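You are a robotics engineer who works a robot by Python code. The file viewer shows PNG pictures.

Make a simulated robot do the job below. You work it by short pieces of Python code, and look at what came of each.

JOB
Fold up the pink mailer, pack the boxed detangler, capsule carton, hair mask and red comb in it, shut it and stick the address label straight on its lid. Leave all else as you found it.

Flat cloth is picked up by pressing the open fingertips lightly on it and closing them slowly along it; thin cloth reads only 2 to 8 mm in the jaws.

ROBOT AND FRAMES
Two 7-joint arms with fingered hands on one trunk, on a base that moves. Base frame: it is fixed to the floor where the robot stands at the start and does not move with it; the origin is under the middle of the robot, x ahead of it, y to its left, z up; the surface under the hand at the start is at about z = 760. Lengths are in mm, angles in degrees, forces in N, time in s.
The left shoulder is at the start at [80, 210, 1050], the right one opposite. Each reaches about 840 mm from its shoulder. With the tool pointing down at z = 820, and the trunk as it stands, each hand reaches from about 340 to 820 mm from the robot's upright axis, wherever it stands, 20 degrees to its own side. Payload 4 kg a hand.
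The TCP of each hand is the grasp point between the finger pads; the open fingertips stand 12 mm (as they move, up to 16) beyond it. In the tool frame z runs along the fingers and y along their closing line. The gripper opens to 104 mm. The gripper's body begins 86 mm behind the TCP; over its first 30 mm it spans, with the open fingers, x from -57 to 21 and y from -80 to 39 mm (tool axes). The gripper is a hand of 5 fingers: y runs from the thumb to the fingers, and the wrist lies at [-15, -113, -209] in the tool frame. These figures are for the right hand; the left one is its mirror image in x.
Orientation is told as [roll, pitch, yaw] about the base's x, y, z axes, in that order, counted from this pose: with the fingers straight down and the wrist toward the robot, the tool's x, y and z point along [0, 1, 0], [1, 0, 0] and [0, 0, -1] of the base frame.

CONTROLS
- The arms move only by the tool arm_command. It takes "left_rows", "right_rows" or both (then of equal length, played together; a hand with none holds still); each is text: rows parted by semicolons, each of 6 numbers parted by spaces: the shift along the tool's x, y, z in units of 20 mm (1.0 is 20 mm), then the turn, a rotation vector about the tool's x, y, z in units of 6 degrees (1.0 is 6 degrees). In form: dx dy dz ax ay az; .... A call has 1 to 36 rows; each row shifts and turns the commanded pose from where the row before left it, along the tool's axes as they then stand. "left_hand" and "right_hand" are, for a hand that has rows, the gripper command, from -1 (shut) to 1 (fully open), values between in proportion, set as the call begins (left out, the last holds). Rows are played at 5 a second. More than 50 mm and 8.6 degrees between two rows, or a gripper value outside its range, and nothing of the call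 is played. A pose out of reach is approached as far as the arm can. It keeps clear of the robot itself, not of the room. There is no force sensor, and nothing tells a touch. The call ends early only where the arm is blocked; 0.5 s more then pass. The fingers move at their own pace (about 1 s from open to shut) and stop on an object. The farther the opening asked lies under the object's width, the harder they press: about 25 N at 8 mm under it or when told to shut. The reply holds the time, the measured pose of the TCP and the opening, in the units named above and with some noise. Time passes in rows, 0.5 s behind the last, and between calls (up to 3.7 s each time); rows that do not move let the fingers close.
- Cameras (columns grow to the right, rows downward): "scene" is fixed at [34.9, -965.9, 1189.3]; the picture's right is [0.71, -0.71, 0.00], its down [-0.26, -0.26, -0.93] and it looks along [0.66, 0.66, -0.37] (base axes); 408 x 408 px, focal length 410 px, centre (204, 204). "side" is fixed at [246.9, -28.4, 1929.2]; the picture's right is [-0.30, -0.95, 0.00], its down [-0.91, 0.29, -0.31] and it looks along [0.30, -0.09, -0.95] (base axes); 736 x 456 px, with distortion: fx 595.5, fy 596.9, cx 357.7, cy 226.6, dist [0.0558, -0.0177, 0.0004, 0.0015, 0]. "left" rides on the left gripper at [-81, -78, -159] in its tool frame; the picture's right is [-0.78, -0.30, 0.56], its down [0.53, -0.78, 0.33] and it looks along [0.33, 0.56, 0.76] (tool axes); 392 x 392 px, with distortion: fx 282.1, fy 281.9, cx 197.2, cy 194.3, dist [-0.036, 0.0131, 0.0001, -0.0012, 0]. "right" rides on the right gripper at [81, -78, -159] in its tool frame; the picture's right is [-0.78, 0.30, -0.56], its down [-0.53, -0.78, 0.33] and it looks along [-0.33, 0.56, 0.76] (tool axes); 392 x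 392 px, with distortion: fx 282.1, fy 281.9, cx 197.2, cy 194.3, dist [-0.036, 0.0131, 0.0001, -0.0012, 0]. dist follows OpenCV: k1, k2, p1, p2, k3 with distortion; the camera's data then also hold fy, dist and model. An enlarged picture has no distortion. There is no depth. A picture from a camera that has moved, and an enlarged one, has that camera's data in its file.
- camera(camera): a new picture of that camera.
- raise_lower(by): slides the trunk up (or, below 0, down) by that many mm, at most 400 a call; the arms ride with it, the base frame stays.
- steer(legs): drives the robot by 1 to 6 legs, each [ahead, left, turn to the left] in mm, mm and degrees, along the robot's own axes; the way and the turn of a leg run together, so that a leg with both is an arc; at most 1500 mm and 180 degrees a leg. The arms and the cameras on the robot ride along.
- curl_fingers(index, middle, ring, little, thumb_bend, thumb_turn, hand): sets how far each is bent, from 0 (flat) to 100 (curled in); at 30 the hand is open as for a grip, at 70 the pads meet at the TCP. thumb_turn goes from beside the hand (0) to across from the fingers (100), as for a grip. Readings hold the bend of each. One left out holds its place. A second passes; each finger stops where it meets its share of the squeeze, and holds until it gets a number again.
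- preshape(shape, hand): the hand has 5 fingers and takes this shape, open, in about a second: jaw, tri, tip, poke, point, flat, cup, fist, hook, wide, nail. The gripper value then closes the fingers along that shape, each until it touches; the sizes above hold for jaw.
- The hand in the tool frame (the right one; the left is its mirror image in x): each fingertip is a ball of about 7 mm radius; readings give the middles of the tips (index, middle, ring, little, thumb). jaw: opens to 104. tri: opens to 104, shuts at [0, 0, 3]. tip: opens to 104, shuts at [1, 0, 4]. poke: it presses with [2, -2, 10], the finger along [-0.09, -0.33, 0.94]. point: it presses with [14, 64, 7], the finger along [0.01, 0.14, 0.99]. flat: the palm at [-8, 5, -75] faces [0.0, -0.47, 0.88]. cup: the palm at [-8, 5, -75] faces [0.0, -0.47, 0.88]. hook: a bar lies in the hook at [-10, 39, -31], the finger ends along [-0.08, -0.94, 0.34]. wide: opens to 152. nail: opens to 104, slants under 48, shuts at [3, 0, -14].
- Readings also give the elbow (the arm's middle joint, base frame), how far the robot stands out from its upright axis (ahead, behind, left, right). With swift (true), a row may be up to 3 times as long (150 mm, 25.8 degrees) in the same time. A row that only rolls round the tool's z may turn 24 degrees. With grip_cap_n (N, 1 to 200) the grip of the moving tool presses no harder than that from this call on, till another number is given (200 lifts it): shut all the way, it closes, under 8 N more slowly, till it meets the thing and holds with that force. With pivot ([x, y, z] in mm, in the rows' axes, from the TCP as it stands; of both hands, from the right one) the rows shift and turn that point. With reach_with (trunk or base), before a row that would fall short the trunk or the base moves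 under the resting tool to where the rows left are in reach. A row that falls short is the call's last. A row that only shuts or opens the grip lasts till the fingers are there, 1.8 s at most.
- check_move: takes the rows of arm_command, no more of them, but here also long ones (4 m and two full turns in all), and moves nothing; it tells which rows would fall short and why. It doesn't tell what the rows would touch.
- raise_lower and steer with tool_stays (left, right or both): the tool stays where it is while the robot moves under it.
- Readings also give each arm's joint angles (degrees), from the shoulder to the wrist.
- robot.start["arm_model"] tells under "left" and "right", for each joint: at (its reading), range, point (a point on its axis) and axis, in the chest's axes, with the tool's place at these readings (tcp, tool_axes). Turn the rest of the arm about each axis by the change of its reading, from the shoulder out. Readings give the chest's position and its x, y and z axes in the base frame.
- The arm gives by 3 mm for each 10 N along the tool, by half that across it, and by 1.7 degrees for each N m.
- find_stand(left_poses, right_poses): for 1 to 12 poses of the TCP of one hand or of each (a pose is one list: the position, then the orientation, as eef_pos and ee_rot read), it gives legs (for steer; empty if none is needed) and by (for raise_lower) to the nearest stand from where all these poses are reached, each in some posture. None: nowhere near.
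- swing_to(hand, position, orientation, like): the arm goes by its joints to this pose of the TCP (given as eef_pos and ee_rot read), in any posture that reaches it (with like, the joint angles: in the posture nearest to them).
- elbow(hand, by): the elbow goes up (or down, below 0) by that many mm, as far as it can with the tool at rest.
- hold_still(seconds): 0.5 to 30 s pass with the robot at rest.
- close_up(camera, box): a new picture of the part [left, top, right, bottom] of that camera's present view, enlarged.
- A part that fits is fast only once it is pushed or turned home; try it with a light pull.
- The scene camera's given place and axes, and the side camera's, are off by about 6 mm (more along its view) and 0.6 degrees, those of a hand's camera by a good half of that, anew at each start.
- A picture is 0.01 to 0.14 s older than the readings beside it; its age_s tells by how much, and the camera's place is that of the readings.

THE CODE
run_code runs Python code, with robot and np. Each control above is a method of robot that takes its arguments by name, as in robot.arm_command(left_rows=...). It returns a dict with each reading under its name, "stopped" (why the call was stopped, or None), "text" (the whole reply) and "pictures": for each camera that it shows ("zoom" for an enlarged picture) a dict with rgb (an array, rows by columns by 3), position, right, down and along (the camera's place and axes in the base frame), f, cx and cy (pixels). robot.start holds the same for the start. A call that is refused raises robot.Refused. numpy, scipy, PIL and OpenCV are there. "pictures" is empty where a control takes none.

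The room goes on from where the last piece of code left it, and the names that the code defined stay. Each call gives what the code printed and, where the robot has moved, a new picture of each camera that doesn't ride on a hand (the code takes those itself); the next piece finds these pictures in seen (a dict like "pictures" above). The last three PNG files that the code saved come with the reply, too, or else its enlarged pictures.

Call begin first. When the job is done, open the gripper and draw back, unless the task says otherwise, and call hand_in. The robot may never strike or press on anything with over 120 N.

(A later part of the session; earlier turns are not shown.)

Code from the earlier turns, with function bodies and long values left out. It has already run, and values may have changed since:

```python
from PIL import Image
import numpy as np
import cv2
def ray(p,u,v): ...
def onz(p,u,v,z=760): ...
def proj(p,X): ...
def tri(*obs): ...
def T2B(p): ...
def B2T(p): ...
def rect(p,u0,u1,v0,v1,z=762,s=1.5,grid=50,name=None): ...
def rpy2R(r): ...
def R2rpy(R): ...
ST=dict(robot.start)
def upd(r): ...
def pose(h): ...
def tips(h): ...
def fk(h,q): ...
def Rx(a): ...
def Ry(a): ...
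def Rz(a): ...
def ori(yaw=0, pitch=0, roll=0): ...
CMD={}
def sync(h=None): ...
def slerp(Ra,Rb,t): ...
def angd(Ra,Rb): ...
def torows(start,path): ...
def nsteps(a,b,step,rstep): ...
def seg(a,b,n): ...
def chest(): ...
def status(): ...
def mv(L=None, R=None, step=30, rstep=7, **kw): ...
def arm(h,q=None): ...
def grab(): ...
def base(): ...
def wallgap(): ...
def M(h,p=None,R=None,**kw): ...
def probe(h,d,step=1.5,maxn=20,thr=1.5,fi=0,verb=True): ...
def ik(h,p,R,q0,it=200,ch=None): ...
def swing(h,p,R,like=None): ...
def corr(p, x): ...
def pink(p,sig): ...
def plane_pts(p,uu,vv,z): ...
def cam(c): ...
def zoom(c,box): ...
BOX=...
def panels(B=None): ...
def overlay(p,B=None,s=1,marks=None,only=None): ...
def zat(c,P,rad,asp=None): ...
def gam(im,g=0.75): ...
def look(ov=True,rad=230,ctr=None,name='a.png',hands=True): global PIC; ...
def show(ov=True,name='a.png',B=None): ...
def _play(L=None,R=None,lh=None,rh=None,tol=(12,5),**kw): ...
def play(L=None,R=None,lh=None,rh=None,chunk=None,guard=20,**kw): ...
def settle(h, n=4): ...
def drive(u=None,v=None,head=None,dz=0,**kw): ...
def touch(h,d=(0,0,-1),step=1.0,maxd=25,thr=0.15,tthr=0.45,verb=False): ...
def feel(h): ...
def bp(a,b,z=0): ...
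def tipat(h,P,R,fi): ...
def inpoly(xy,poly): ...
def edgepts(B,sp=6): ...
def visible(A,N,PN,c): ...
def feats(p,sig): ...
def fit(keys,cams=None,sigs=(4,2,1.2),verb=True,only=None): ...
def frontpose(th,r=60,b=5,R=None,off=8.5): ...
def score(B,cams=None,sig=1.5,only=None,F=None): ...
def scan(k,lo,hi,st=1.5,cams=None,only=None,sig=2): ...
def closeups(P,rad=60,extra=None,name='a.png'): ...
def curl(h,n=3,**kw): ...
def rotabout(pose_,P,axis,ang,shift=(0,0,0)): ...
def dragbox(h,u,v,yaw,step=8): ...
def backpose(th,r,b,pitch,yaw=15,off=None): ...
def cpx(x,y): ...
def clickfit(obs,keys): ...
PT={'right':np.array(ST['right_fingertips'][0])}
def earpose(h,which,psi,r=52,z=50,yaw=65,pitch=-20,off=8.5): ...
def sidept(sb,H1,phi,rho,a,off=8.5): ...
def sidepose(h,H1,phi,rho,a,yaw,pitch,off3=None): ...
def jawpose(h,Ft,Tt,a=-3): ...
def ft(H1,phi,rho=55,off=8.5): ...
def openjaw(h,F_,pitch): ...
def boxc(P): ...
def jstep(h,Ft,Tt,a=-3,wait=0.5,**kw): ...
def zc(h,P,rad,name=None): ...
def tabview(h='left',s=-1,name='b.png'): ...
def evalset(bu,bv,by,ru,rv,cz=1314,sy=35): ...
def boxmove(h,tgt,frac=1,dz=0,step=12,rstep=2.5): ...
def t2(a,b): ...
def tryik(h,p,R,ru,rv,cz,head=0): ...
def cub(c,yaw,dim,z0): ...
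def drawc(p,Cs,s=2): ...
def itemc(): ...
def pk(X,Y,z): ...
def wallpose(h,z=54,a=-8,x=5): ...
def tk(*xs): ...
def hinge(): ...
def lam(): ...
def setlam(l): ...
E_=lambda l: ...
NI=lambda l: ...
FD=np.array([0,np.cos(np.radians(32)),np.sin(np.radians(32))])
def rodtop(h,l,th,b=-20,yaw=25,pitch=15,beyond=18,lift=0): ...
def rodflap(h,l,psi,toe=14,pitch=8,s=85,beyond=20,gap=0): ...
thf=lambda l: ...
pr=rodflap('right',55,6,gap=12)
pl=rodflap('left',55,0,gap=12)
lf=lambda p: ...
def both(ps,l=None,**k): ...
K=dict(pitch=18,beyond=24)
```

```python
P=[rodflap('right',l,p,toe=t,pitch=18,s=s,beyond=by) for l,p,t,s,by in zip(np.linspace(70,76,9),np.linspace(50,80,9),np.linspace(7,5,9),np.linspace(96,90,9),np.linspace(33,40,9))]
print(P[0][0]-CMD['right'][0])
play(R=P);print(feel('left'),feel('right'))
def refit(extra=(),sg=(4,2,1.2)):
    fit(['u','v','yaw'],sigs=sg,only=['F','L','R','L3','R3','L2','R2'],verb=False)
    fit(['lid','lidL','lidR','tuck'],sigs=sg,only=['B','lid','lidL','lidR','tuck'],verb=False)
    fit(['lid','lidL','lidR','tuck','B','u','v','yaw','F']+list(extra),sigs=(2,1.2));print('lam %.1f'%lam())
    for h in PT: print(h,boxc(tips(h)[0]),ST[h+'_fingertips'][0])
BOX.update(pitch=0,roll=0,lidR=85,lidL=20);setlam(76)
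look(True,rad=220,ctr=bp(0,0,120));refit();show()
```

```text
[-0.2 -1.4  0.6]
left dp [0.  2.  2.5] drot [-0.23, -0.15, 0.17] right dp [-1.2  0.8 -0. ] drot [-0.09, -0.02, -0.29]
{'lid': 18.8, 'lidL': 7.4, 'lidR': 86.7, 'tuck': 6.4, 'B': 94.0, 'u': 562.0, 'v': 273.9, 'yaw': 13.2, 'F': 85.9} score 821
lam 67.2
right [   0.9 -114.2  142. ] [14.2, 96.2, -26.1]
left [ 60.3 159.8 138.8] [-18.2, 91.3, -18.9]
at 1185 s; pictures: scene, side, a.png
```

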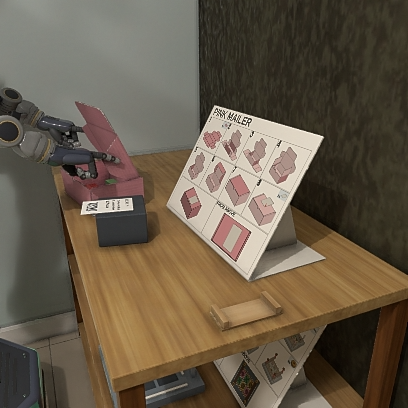

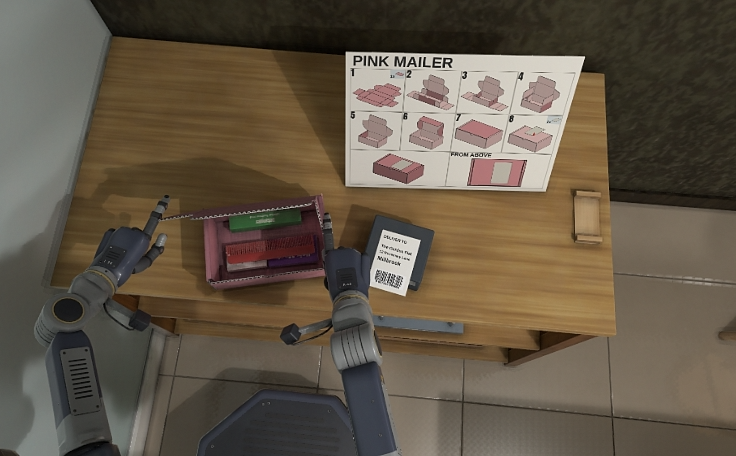

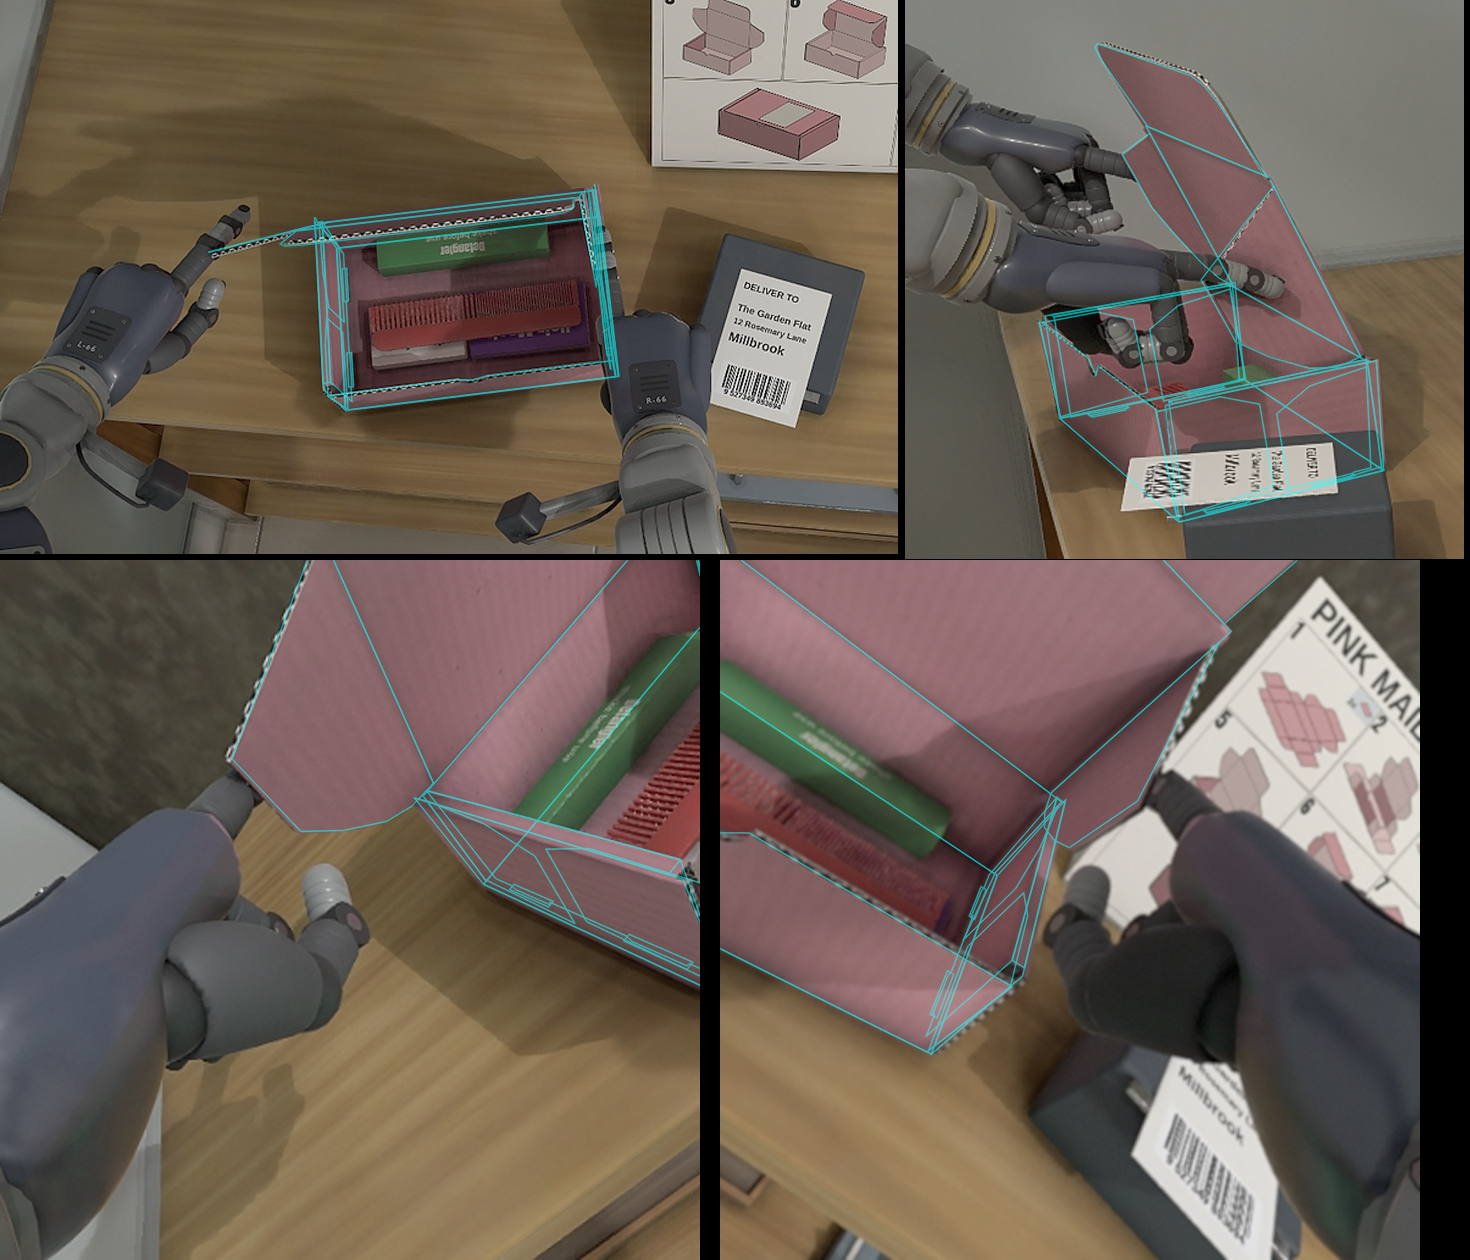

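```python
upd(robot.hold_still(seconds=1));print(ST['left_fingertips'][0],ST['left_bend'],feel('left'))
a=zat('side',bp(25,170,150),45);b=zc('left',bp(25,170,150),45);c=zc('right',bp(55,-107,85),40);d=zat('scene',bp(50,-107,90),70)
Image.fromarray(np.vstack([np.hstack([gam(a['rgb'])[:454],cv2.resize(gam(b['rgb']),(454,454))]),np.hstack([cv2.resize(gam(c['rgb']),(595,595)),cv2.resize(gam(d['rgb']),(595,595))])])).save('b.png')
```

```text
[-9.6, 94.9, -23.5] [0.0, 100.0, 100.0, 100.0, 99.0, 87.0] left dp [-0.1  0.6  0.5] drot [-0.07, 0.12, 0.01]
at 1186 s; pictures: scene, side, b.png
```

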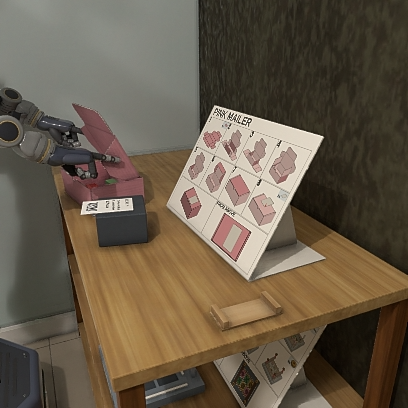

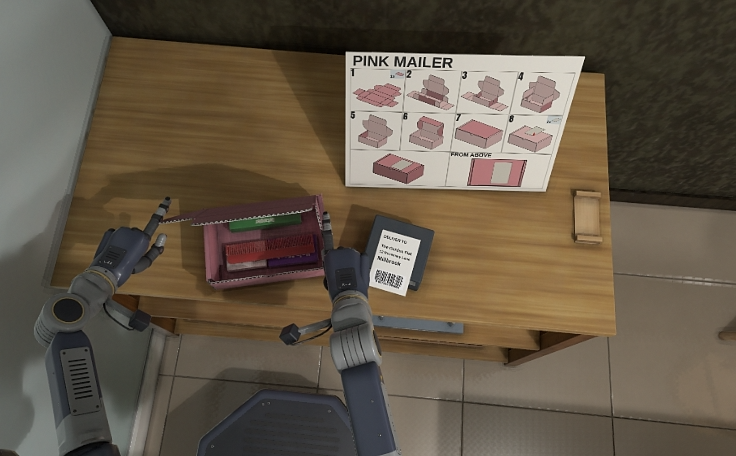

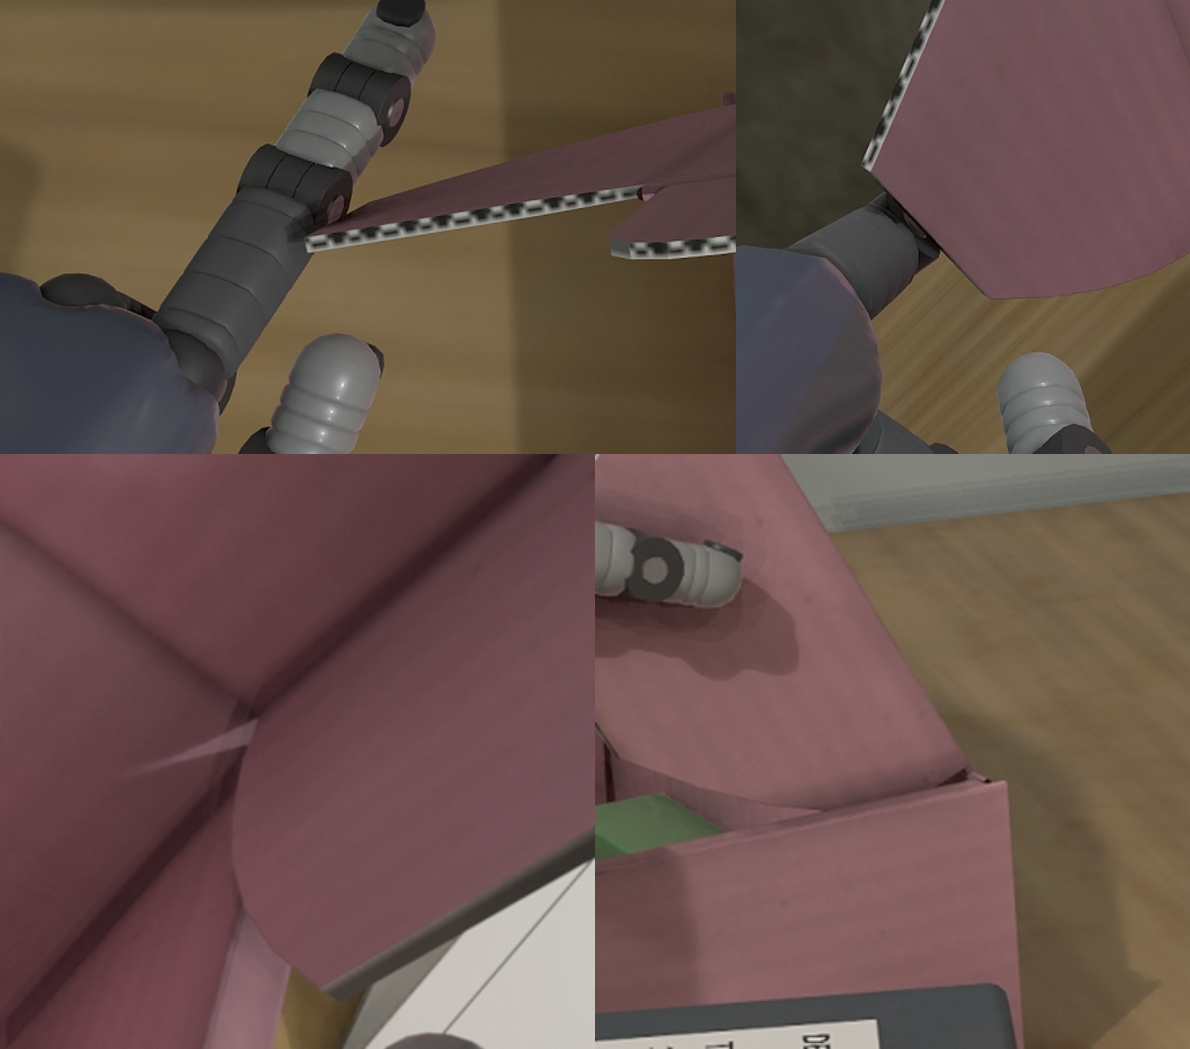

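```python
look(True,rad=220,ctr=bp(0,0,120));BOX['lid']+=3;refit()
def rodfit(h):
    psi=BOX['lidL' if h=='left' else 'lidR'];l=lam();p,R=CMD[h];t=boxc(p+R@PT[h]);f=Rz(-BOX['yaw'])@(R@FD)
    q=hinge()+69.5*np.sin(np.radians(psi))*NI(l)
    s,by=np.linalg.solve(np.array([E_(l),f[[0,2]]]).T,t[[0,2]]-q)
    sb=1 if h=='left' else -1
    gap=sb*(t[1]-by*f[1])-(104.5+69.5*np.cos(np.radians(psi))+1.5*np.sin(np.radians(psi))+8)
    return dict(s=round(s,1),beyond=round(by,1),gap=round(gap,1),toe=round(-sb*np.degrees(np.arctan2(f[1],f[0])),1))
print(rodfit('left'),rodfit('right'))
k=rodfit('left');l0=lam();p0=BOX['lidL']
P=[rodflap('left',l0,p0,toe=t,pitch=18,s=k['s'],beyond=k['beyond'],gap=k['gap']) for t in np.linspace(k['toe'],12,6)[1:]]
n=12
P+=[rodflap('left',l,p,toe=t,pitch=18,s=s,beyond=by,gap=g) for l,p,t,s,by,g in zip(np.linspace(l0,68,n),np.linspace(p0+3,45,n),np.linspace(12,8,n),np.linspace(k['s'],88,n),np.linspace(k['beyond'],38,n),np.linspace(k['gap'],-3,n))]
play(L=P);upd(robot.hold_still(seconds=0.5));print(feel('left'),feel('right'))
BOX.update(lidL=42);setlam(68)
look(True,rad=220,ctr=bp(0,0,120));refit();show();print(rodfit('left'),rodfit('right'))
```

```text
{'lid': 22.0, 'lidL': 4.6, 'lidR': 86.8, 'tuck': 5.7, 'B': 94.0, 'u': 562.4, 'v': 275.3, 'yaw': 13.7, 'F': 86.0} score 827
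lam 64.0
right [   2.5 -118.8  141.3] [9.9, 97.3, -24.9]
left [ 66.3 163.1 141.8] [-9.6, 94.9, -23.5]
{'s': np.float64(86.0), 'beyond': np.float64(46.8), 'gap': np.float64(-1.4), 'toe': np.float64(26.6)} {'s': np.float64(114.7), 'beyond': np.float64(47.1), 'gap': np.float64(-0.3), 'toe': np.float64(-1.0)}
left dp [ 0.8 -0.2  0.3] drot [-0.54, -0.36, 0.51] right dp [-0.7 -0.5 -0.2] drot [-0.02, 0.1, -0.46]
{'lid': 25.0, 'lidL': 10.0, 'lidR': 108.1, 'tuck': 6.8, 'B': 93.9, 'u': 555.0, 'v': 257.2, 'yaw': 20.8, 'F': 87.7} score 792
lam 61.1
right [  -1.8 -105.3  139.8] [10.8, 95.9, -24.2]
left [ 57.8 163.3 130.2] [-14.3, 94.1, -21.0]
{'s': np.float64(79.9), 'beyond': np.float64(42.0), 'gap': np.float64(-5.9), 'toe': np.float64(15.1)} {'s': np.float64(119.9), 'beyond': np.float64(49.3), 'gap': np.float64(4.0), 'toe': np.float64(-8.1)}
at 1193 s; pictures: scene, side, a.png
```

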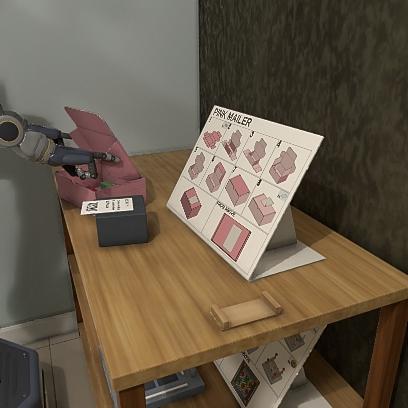

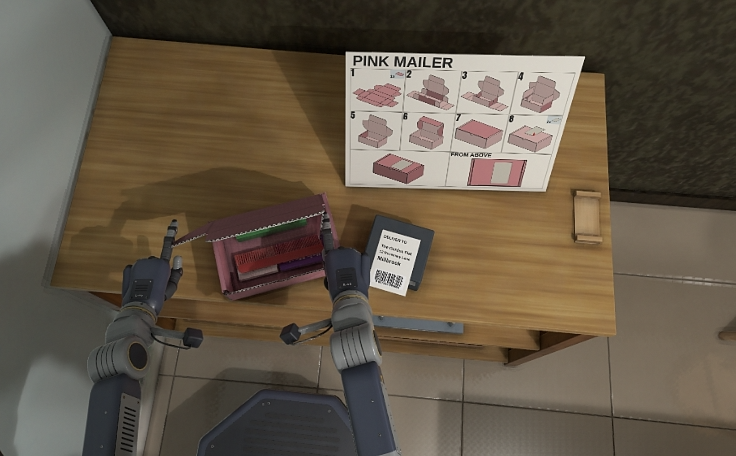

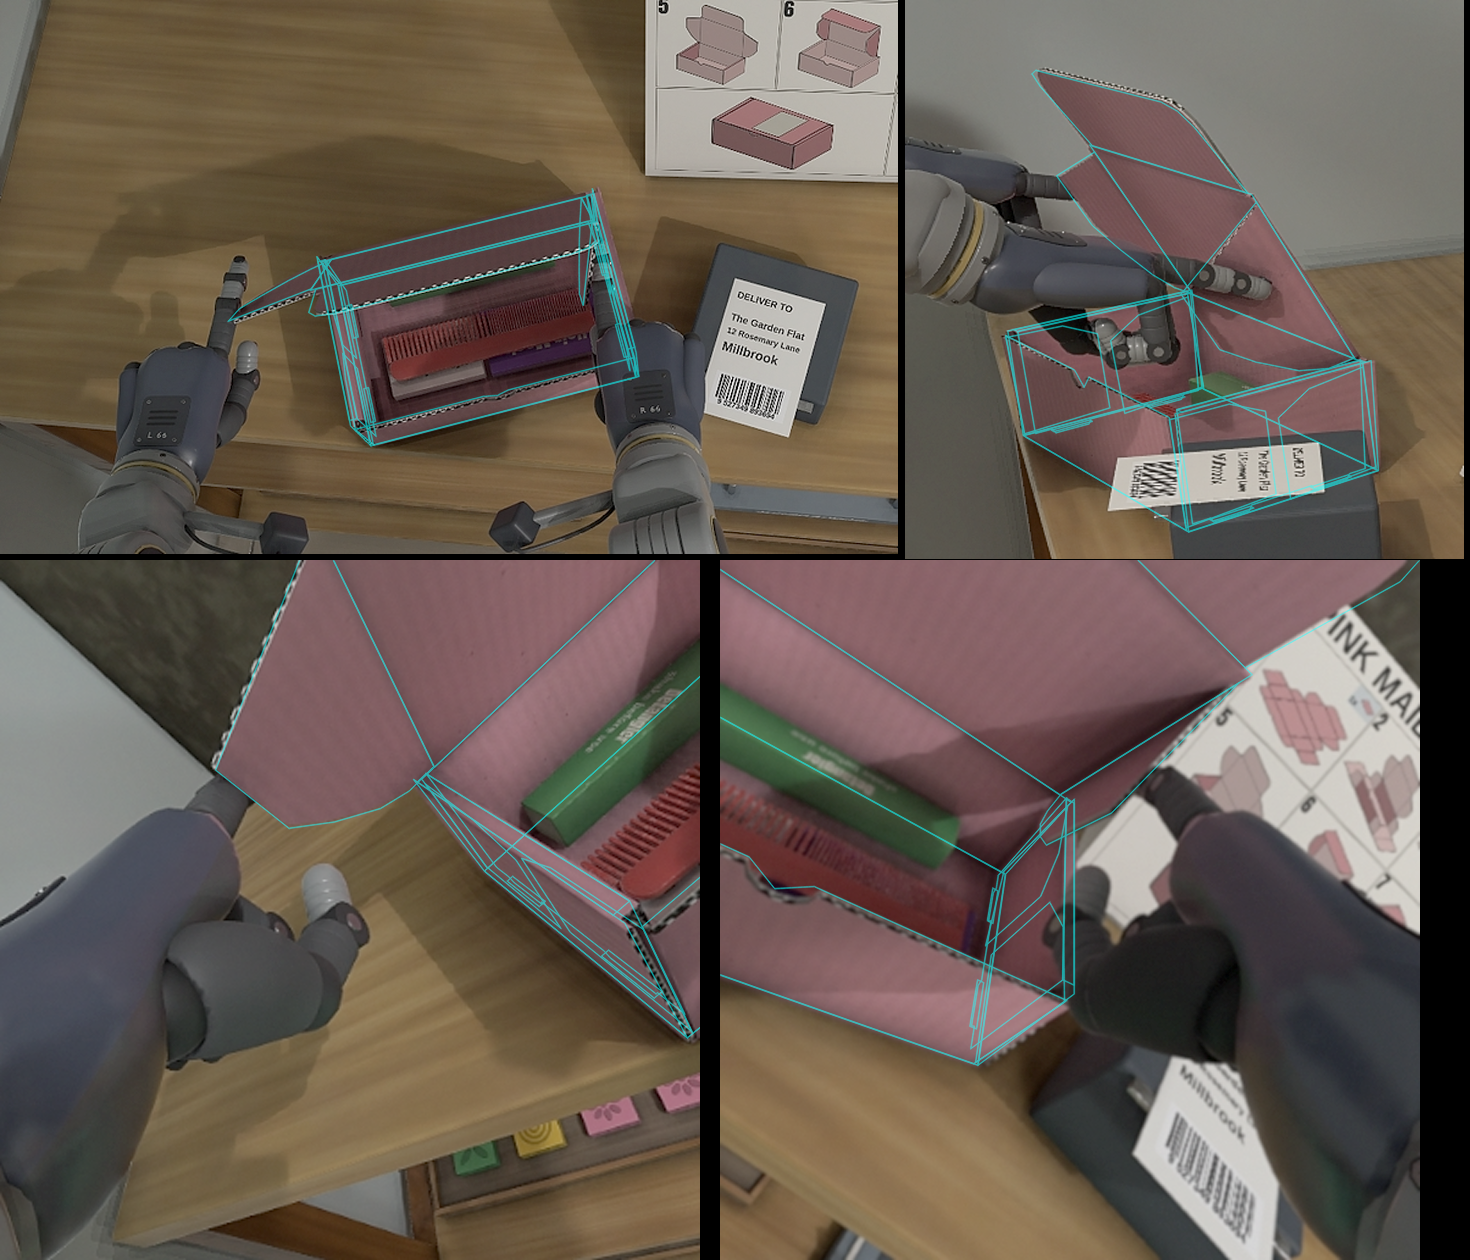

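```python
Rz_=Rz(BOX['yaw'])
mv(L=(CMD['left'][0]+Rz_@[0,22,0],None),R=(CMD['right'][0]+Rz_@[-3,-10,0],None),step=4)
mv(L=(CMD['left'][0]+Rz_@[0,15,0],None),R=(CMD['right'][0]+Rz_@[-12,-14,10],None),step=4)
mv(R=(CMD['right'][0]+Rz_@[-60,-20,35],None),step=12)
mv(L=([400,500,930],ori(-10,10)),R=([380,90,960],ori(15,5)),step=25);print(wallgap())
BOX.update(lidR=85,lidL=3)
look(True,rad=220,ctr=bp(0,0,120));refit();show()
```

```text
108.2674765698398
{'lid': 26.6, 'lidL': 3.0, 'lidR': 90.5, 'tuck': 5.7, 'B': 93.8, 'u': 553.0, 'v': 259.8, 'yaw': 21.8, 'F': 86.9} score 1111
lam 59.6
right [-127.8  -91.6  234.3] [12.3, 97.9, -25.8]
left [ 17.8 222.9 212.8] [-10.8, 96.2, -25.3]
at 1201 s; pictures: scene, side, a.png
```

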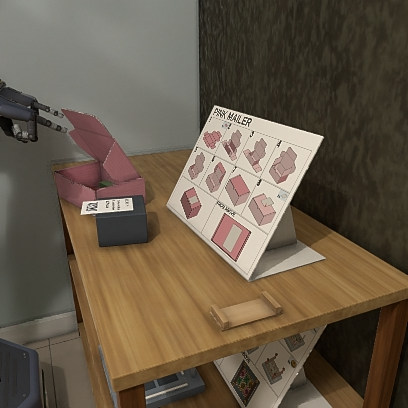

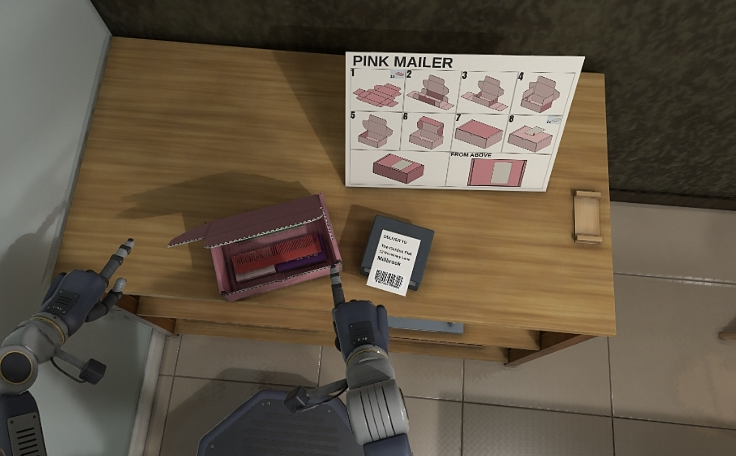

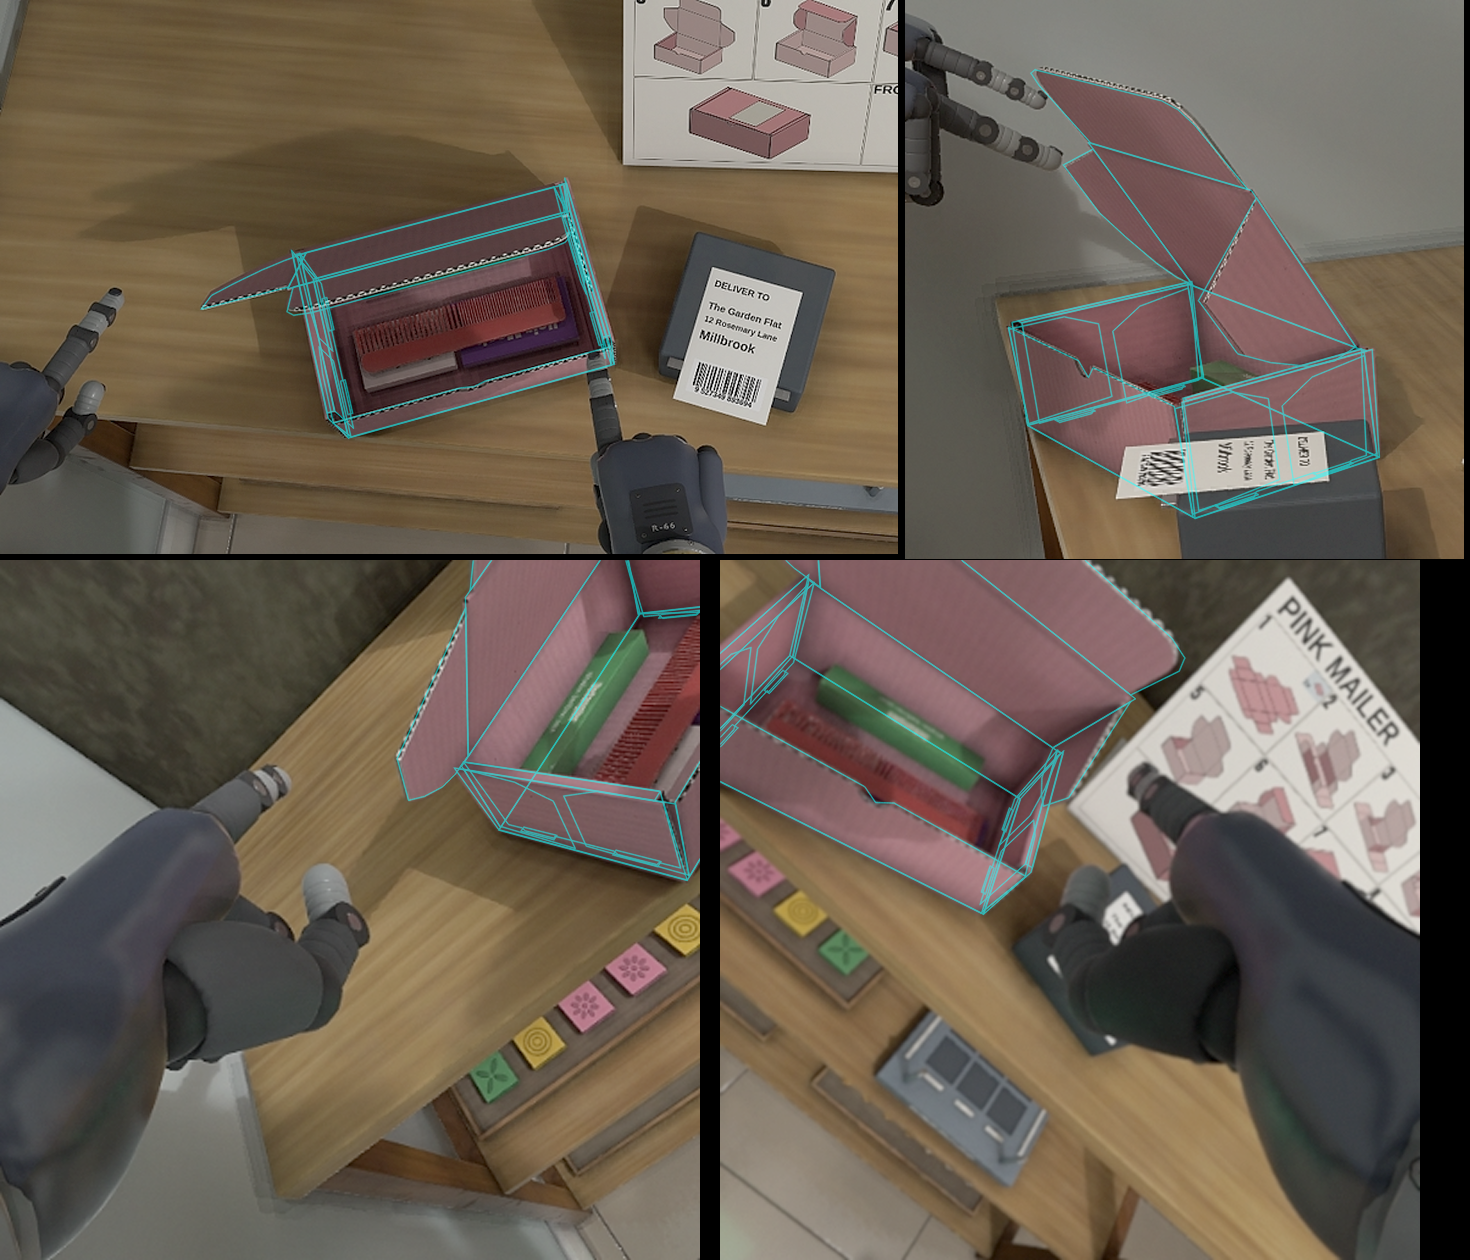

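```python
upd(robot.preshape(shape='jaw',hand='right'))
Rb=ori(BOX['yaw'],0)
M('right',bp(-125,-35,125),Rb,step=25,rh=-0.6,grip_cap_n=200);upd(robot.hold_still(seconds=0.5))
M('right',bp(-77,-35,102),Rb,step=15);print(settle('right'))
M('right',bp(-75,-35,60),Rb,step=12);print(feel('right'))
M('right',bp(-74,-35,19),Rb,step=8);print(feel('right'))
M('right',rh=-1);upd(robot.hold_still(seconds=0.6));print(ST['right_finger_gap'],ST['right_fingertips'],feel('right'))
look(True,rad=220,ctr=bp(0,0,100));refit();show()
```

```text
[0.4 1.9 0.8]
right dp [-0.8 -0.7 -0.2] drot [0.0, 0.0, -0.03]
right dp [-0.2 -1.2  0.8] drot [0.0, 0.0, -0.03]
0.0 [[7.0, 4.0, 4.1], [-10.1, 4.1, 3.7], [-27.5, 2.9, 0.1], [-43.0, 0.9, -12.4], [1.2, -8.5, 1.9]] right dp [-0.6 -1.3  0.8] drot [0.04, -0.09, 0.17]
{'lid': 27.2, 'lidL': 3.6, 'lidR': 89.0, 'tuck': 6.6, 'B': 93.2, 'u': 552.8, 'v': 257.0, 'yaw': 19.2, 'F': 85.8} score 961
lam 59.6
right [-68.6 -29.6  15.7] [7.0, 4.0, 4.1]
left [ 10.5 226.6 211.6] [-10.8, 96.2, -25.3]
at 1213 s; pictures: scene, side, a.png
```

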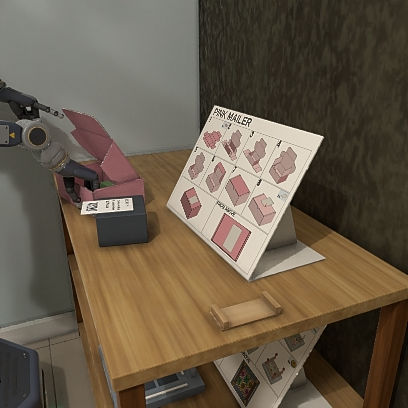

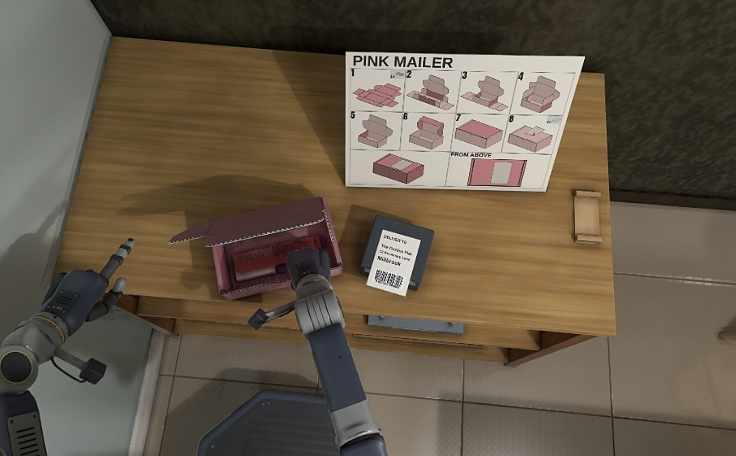

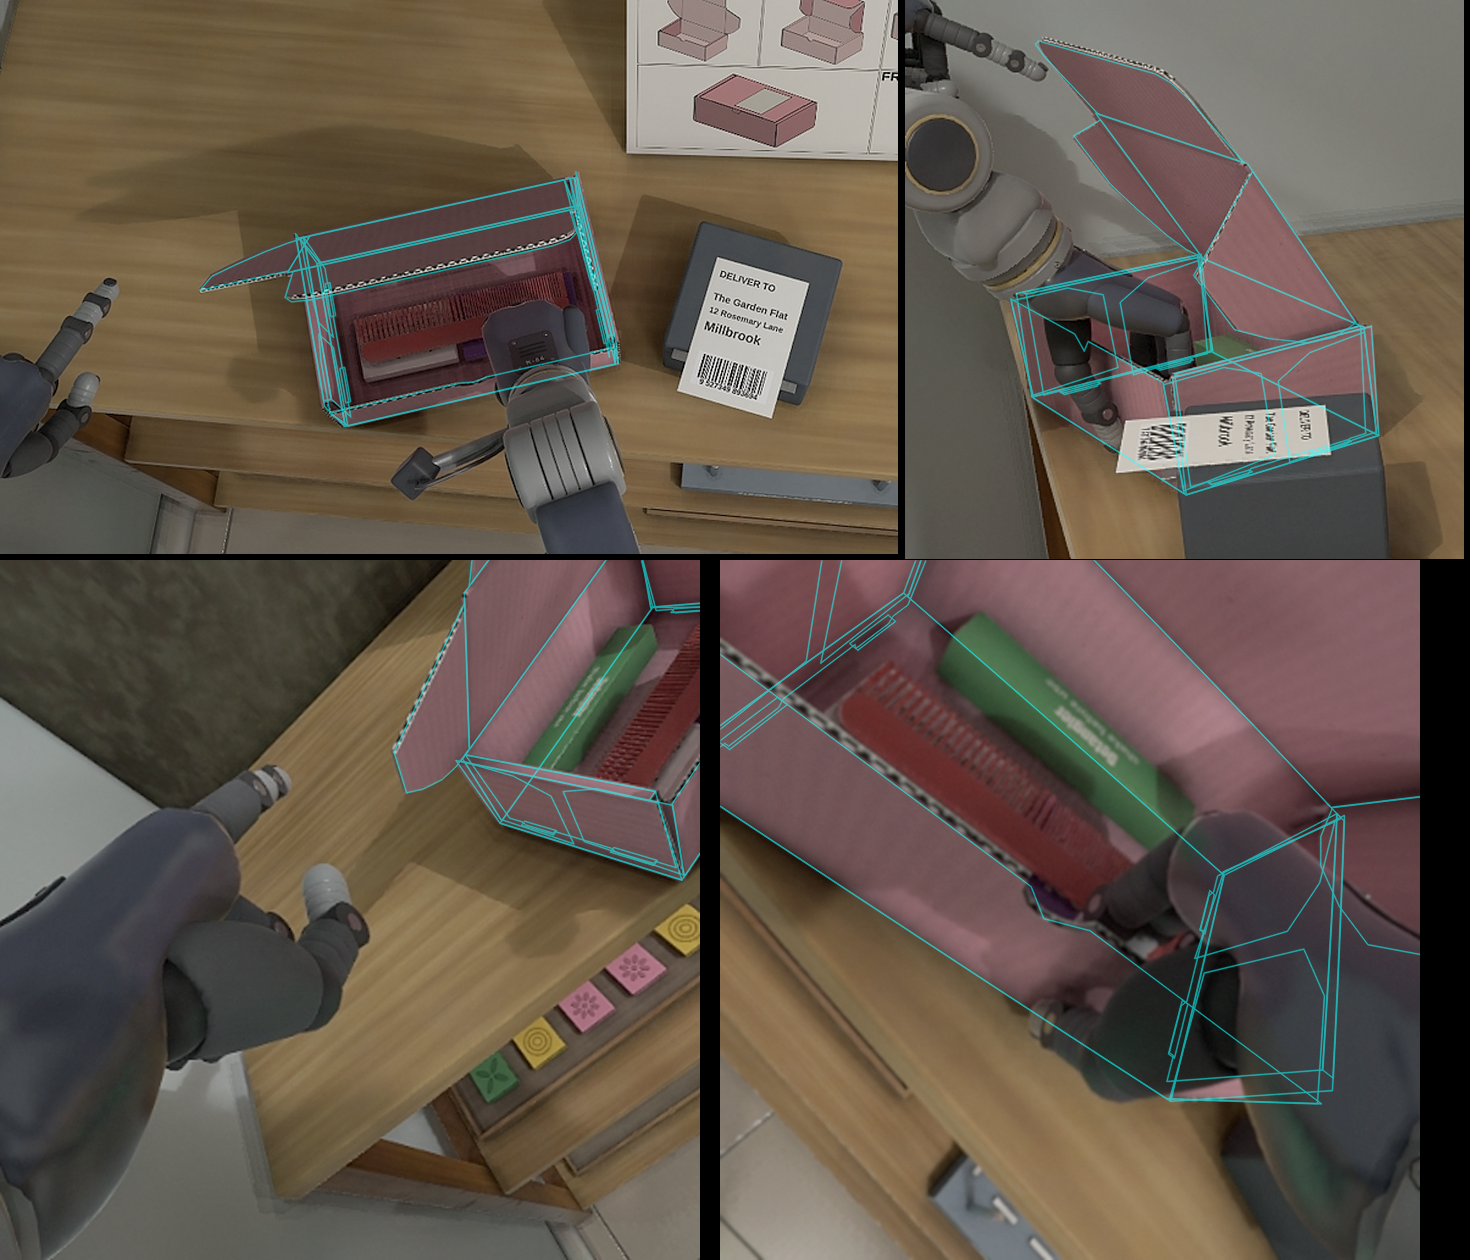

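```python
boxmove('right',(572,292,6),1)
M('right',CMD['right'][0]+[0,0,-5],step=2.5);print(feel('right'))
M('right',CMD['right'][0]+[0,0,-5],step=2.5);print(feel('right'),boxc(pose('right')[0]))
look(True,rad=220,ctr=bp(0,0,100));refit()
pl=rodflap('left',lam(),3,toe=30,pitch=14,s=88,beyond=30,gap=14)
mv(L=(pl[0]+[-40,15,25],pl[1]),step=20);print(wallgap())
mv(L=pl,step=12);print(settle('left'),wallgap())
look(True,rad=220,ctr=bp(0,30,100));refit();show()
```

```text
right dp [ 0.6 -2.1  4.5] drot [0.17, -0.48, 0.01]
right dp [ 1.1 -1.2  9.7] drot [0.3, -0.66, 0.01] [-70.3 -37.   18.7]
{'lid': 27.1, 'lidL': 2.7, 'lidR': 85.7, 'tuck': 4.1, 'B': 93.9, 'u': 576.4, 'v': 288.0, 'yaw': 2.8, 'F': 86.1} score 849
lam 59.1
right [-69.5 -30.   14.7] [6.4, 3.4, 4.1]
left [-80.9 188.9 212. ] [-10.8, 96.2, -25.3]
22.934985408525108
[-0.1  2.2  0.4] 37.35389924826086
{'lid': 27.1, 'lidL': 2.5, 'lidR': 86.0, 'tuck': 4.3, 'B': 93.8, 'u': 576.7, 'v': 288.1, 'yaw': 2.8, 'F': 86.4} score 786
lam 59.1
right [-70.2 -29.9  15.1] [6.4, 3.4, 4.1]
left [ 44.9 183.8 144.1] [-10.8, 96.2, -25.3]
at 1224 s; pictures: scene, side, a.png
```

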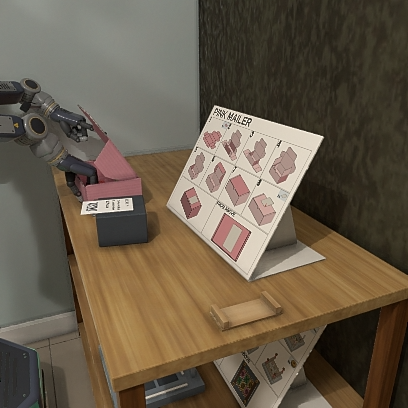

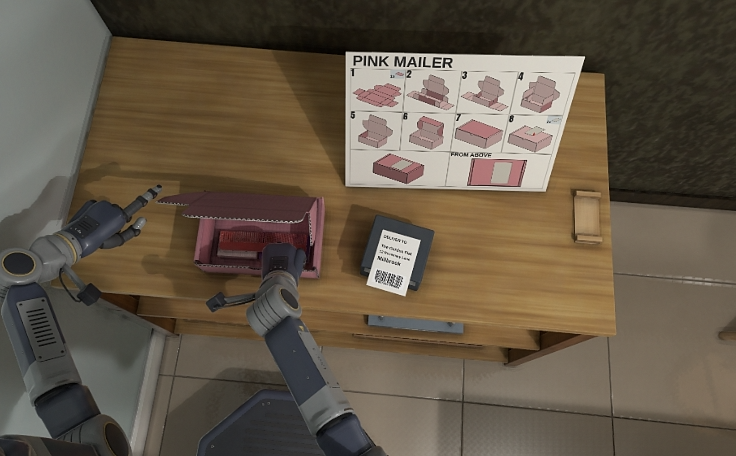

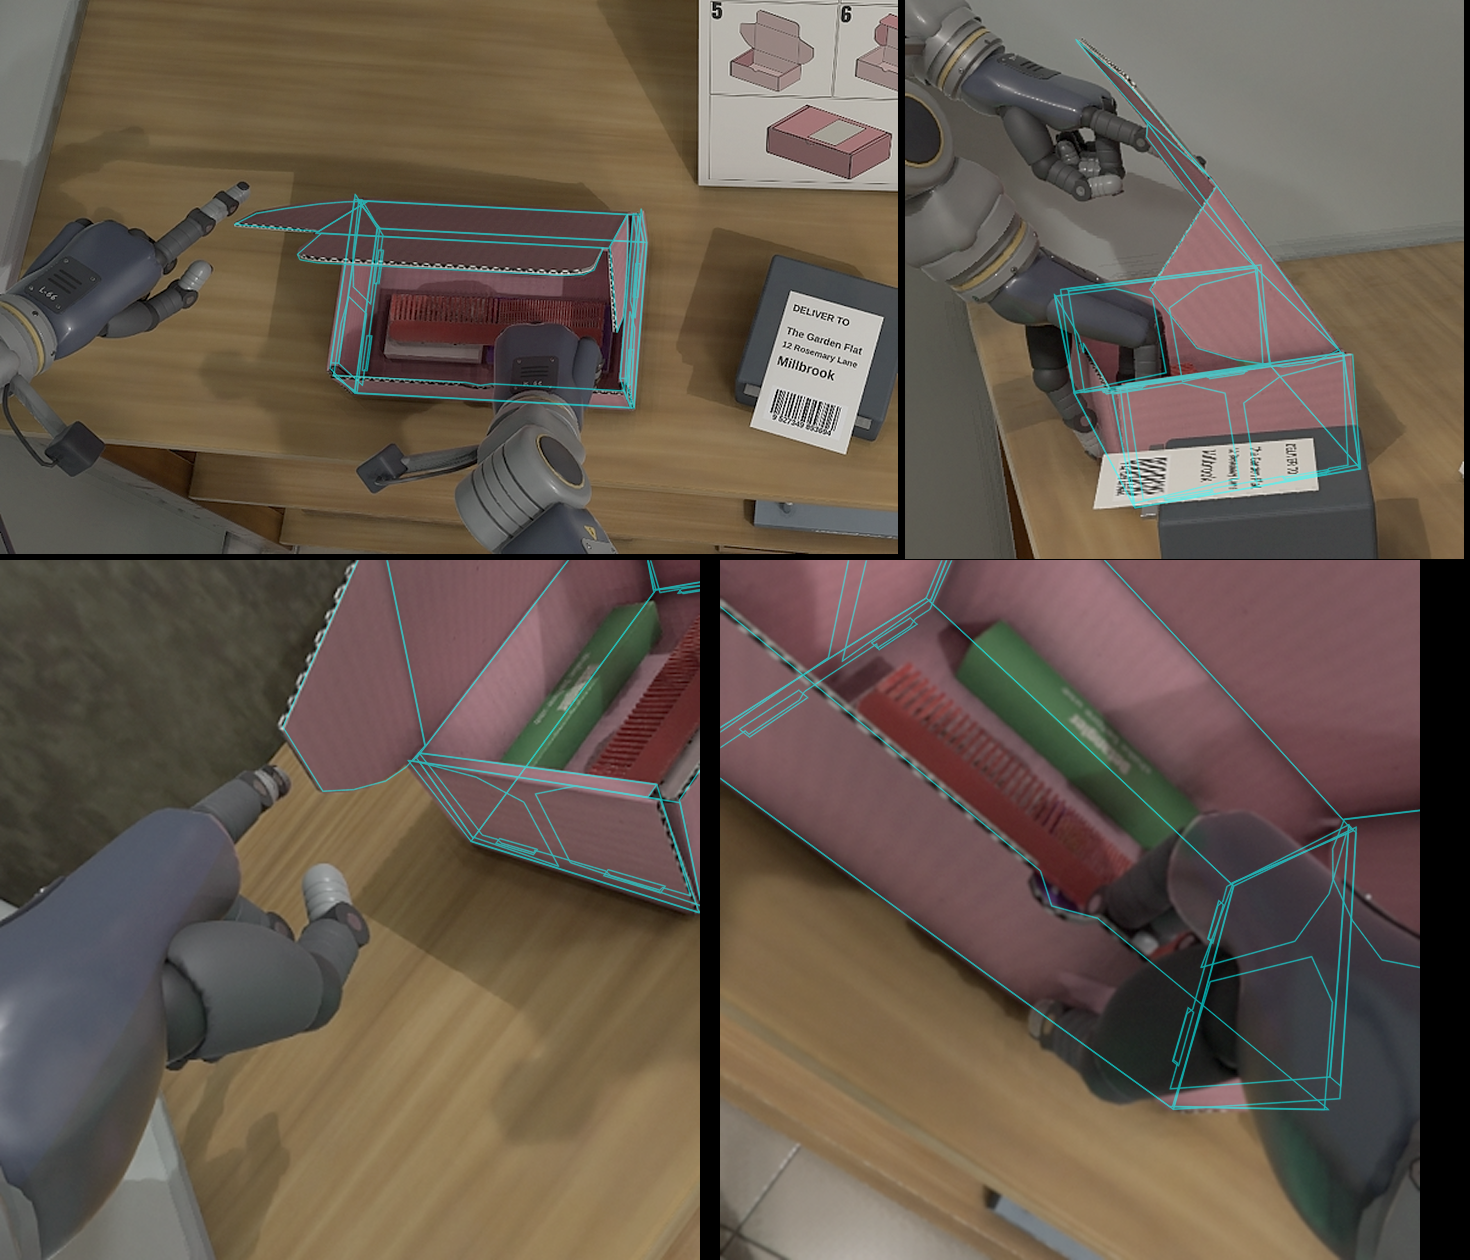

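```python
M('right',CMD['right'][0]+[0,0,2.5],step=2.5);print(feel('right'))
mv(L=rodflap('left',59,3,toe=28,pitch=14,s=88,beyond=30,gap=1),step=4)
n=15
P=[rodflap('left',l,p,toe=t,pitch=14,s=88,beyond=30,gap=g) for l,p,t,g in zip(np.interp(np.linspace(0,1,n),[0,.2,.7,1],[59,60,69,71]),np.linspace(6,52,n),np.linspace(28,14,n),np.linspace(0,-2,n))]
play(L=P);upd(robot.hold_still(seconds=0.5));print(feel('left'),feel('right'))
BOX.update(lidL=45);setlam(68)
look(True,rad=220,ctr=bp(0,30,100));scan('lidL',5,60,cams=['left','side','scene']);refit();show();print(rodfit('left'))
```

```text
right dp [ 0.6 -1.1  7.8] drot [0.27, -0.46, 0.11]
left dp [3.4 9.  3.7] drot [-2.12, -0.96, 2.94] right dp [ 2.4 -4.6  5.8] drot [-0.11, -0.62, -0.39]
lidL [(33.5, 41), (44.0, 35), (23.0, 25)]
{'lid': 14.6, 'lidL': 45.0, 'lidR': 85.4, 'tuck': 0.6, 'B': 95.6, 'u': 581.0, 'v': 280.1, 'yaw': -0.8, 'F': 78.5} score 752
lam 69.8
right [-69.8 -30.4  13.2] [5.8, 4.3, 4.1]
left [  9.1 173.7 148.3] [-9.4, 101.1, -30.4]
{'s': np.float64(81.6), 'beyond': np.float64(11.0), 'gap': np.float64(-4.7), 'toe': np.float64(10.4)}
at 1235 s; pictures: scene, side, a.png
```

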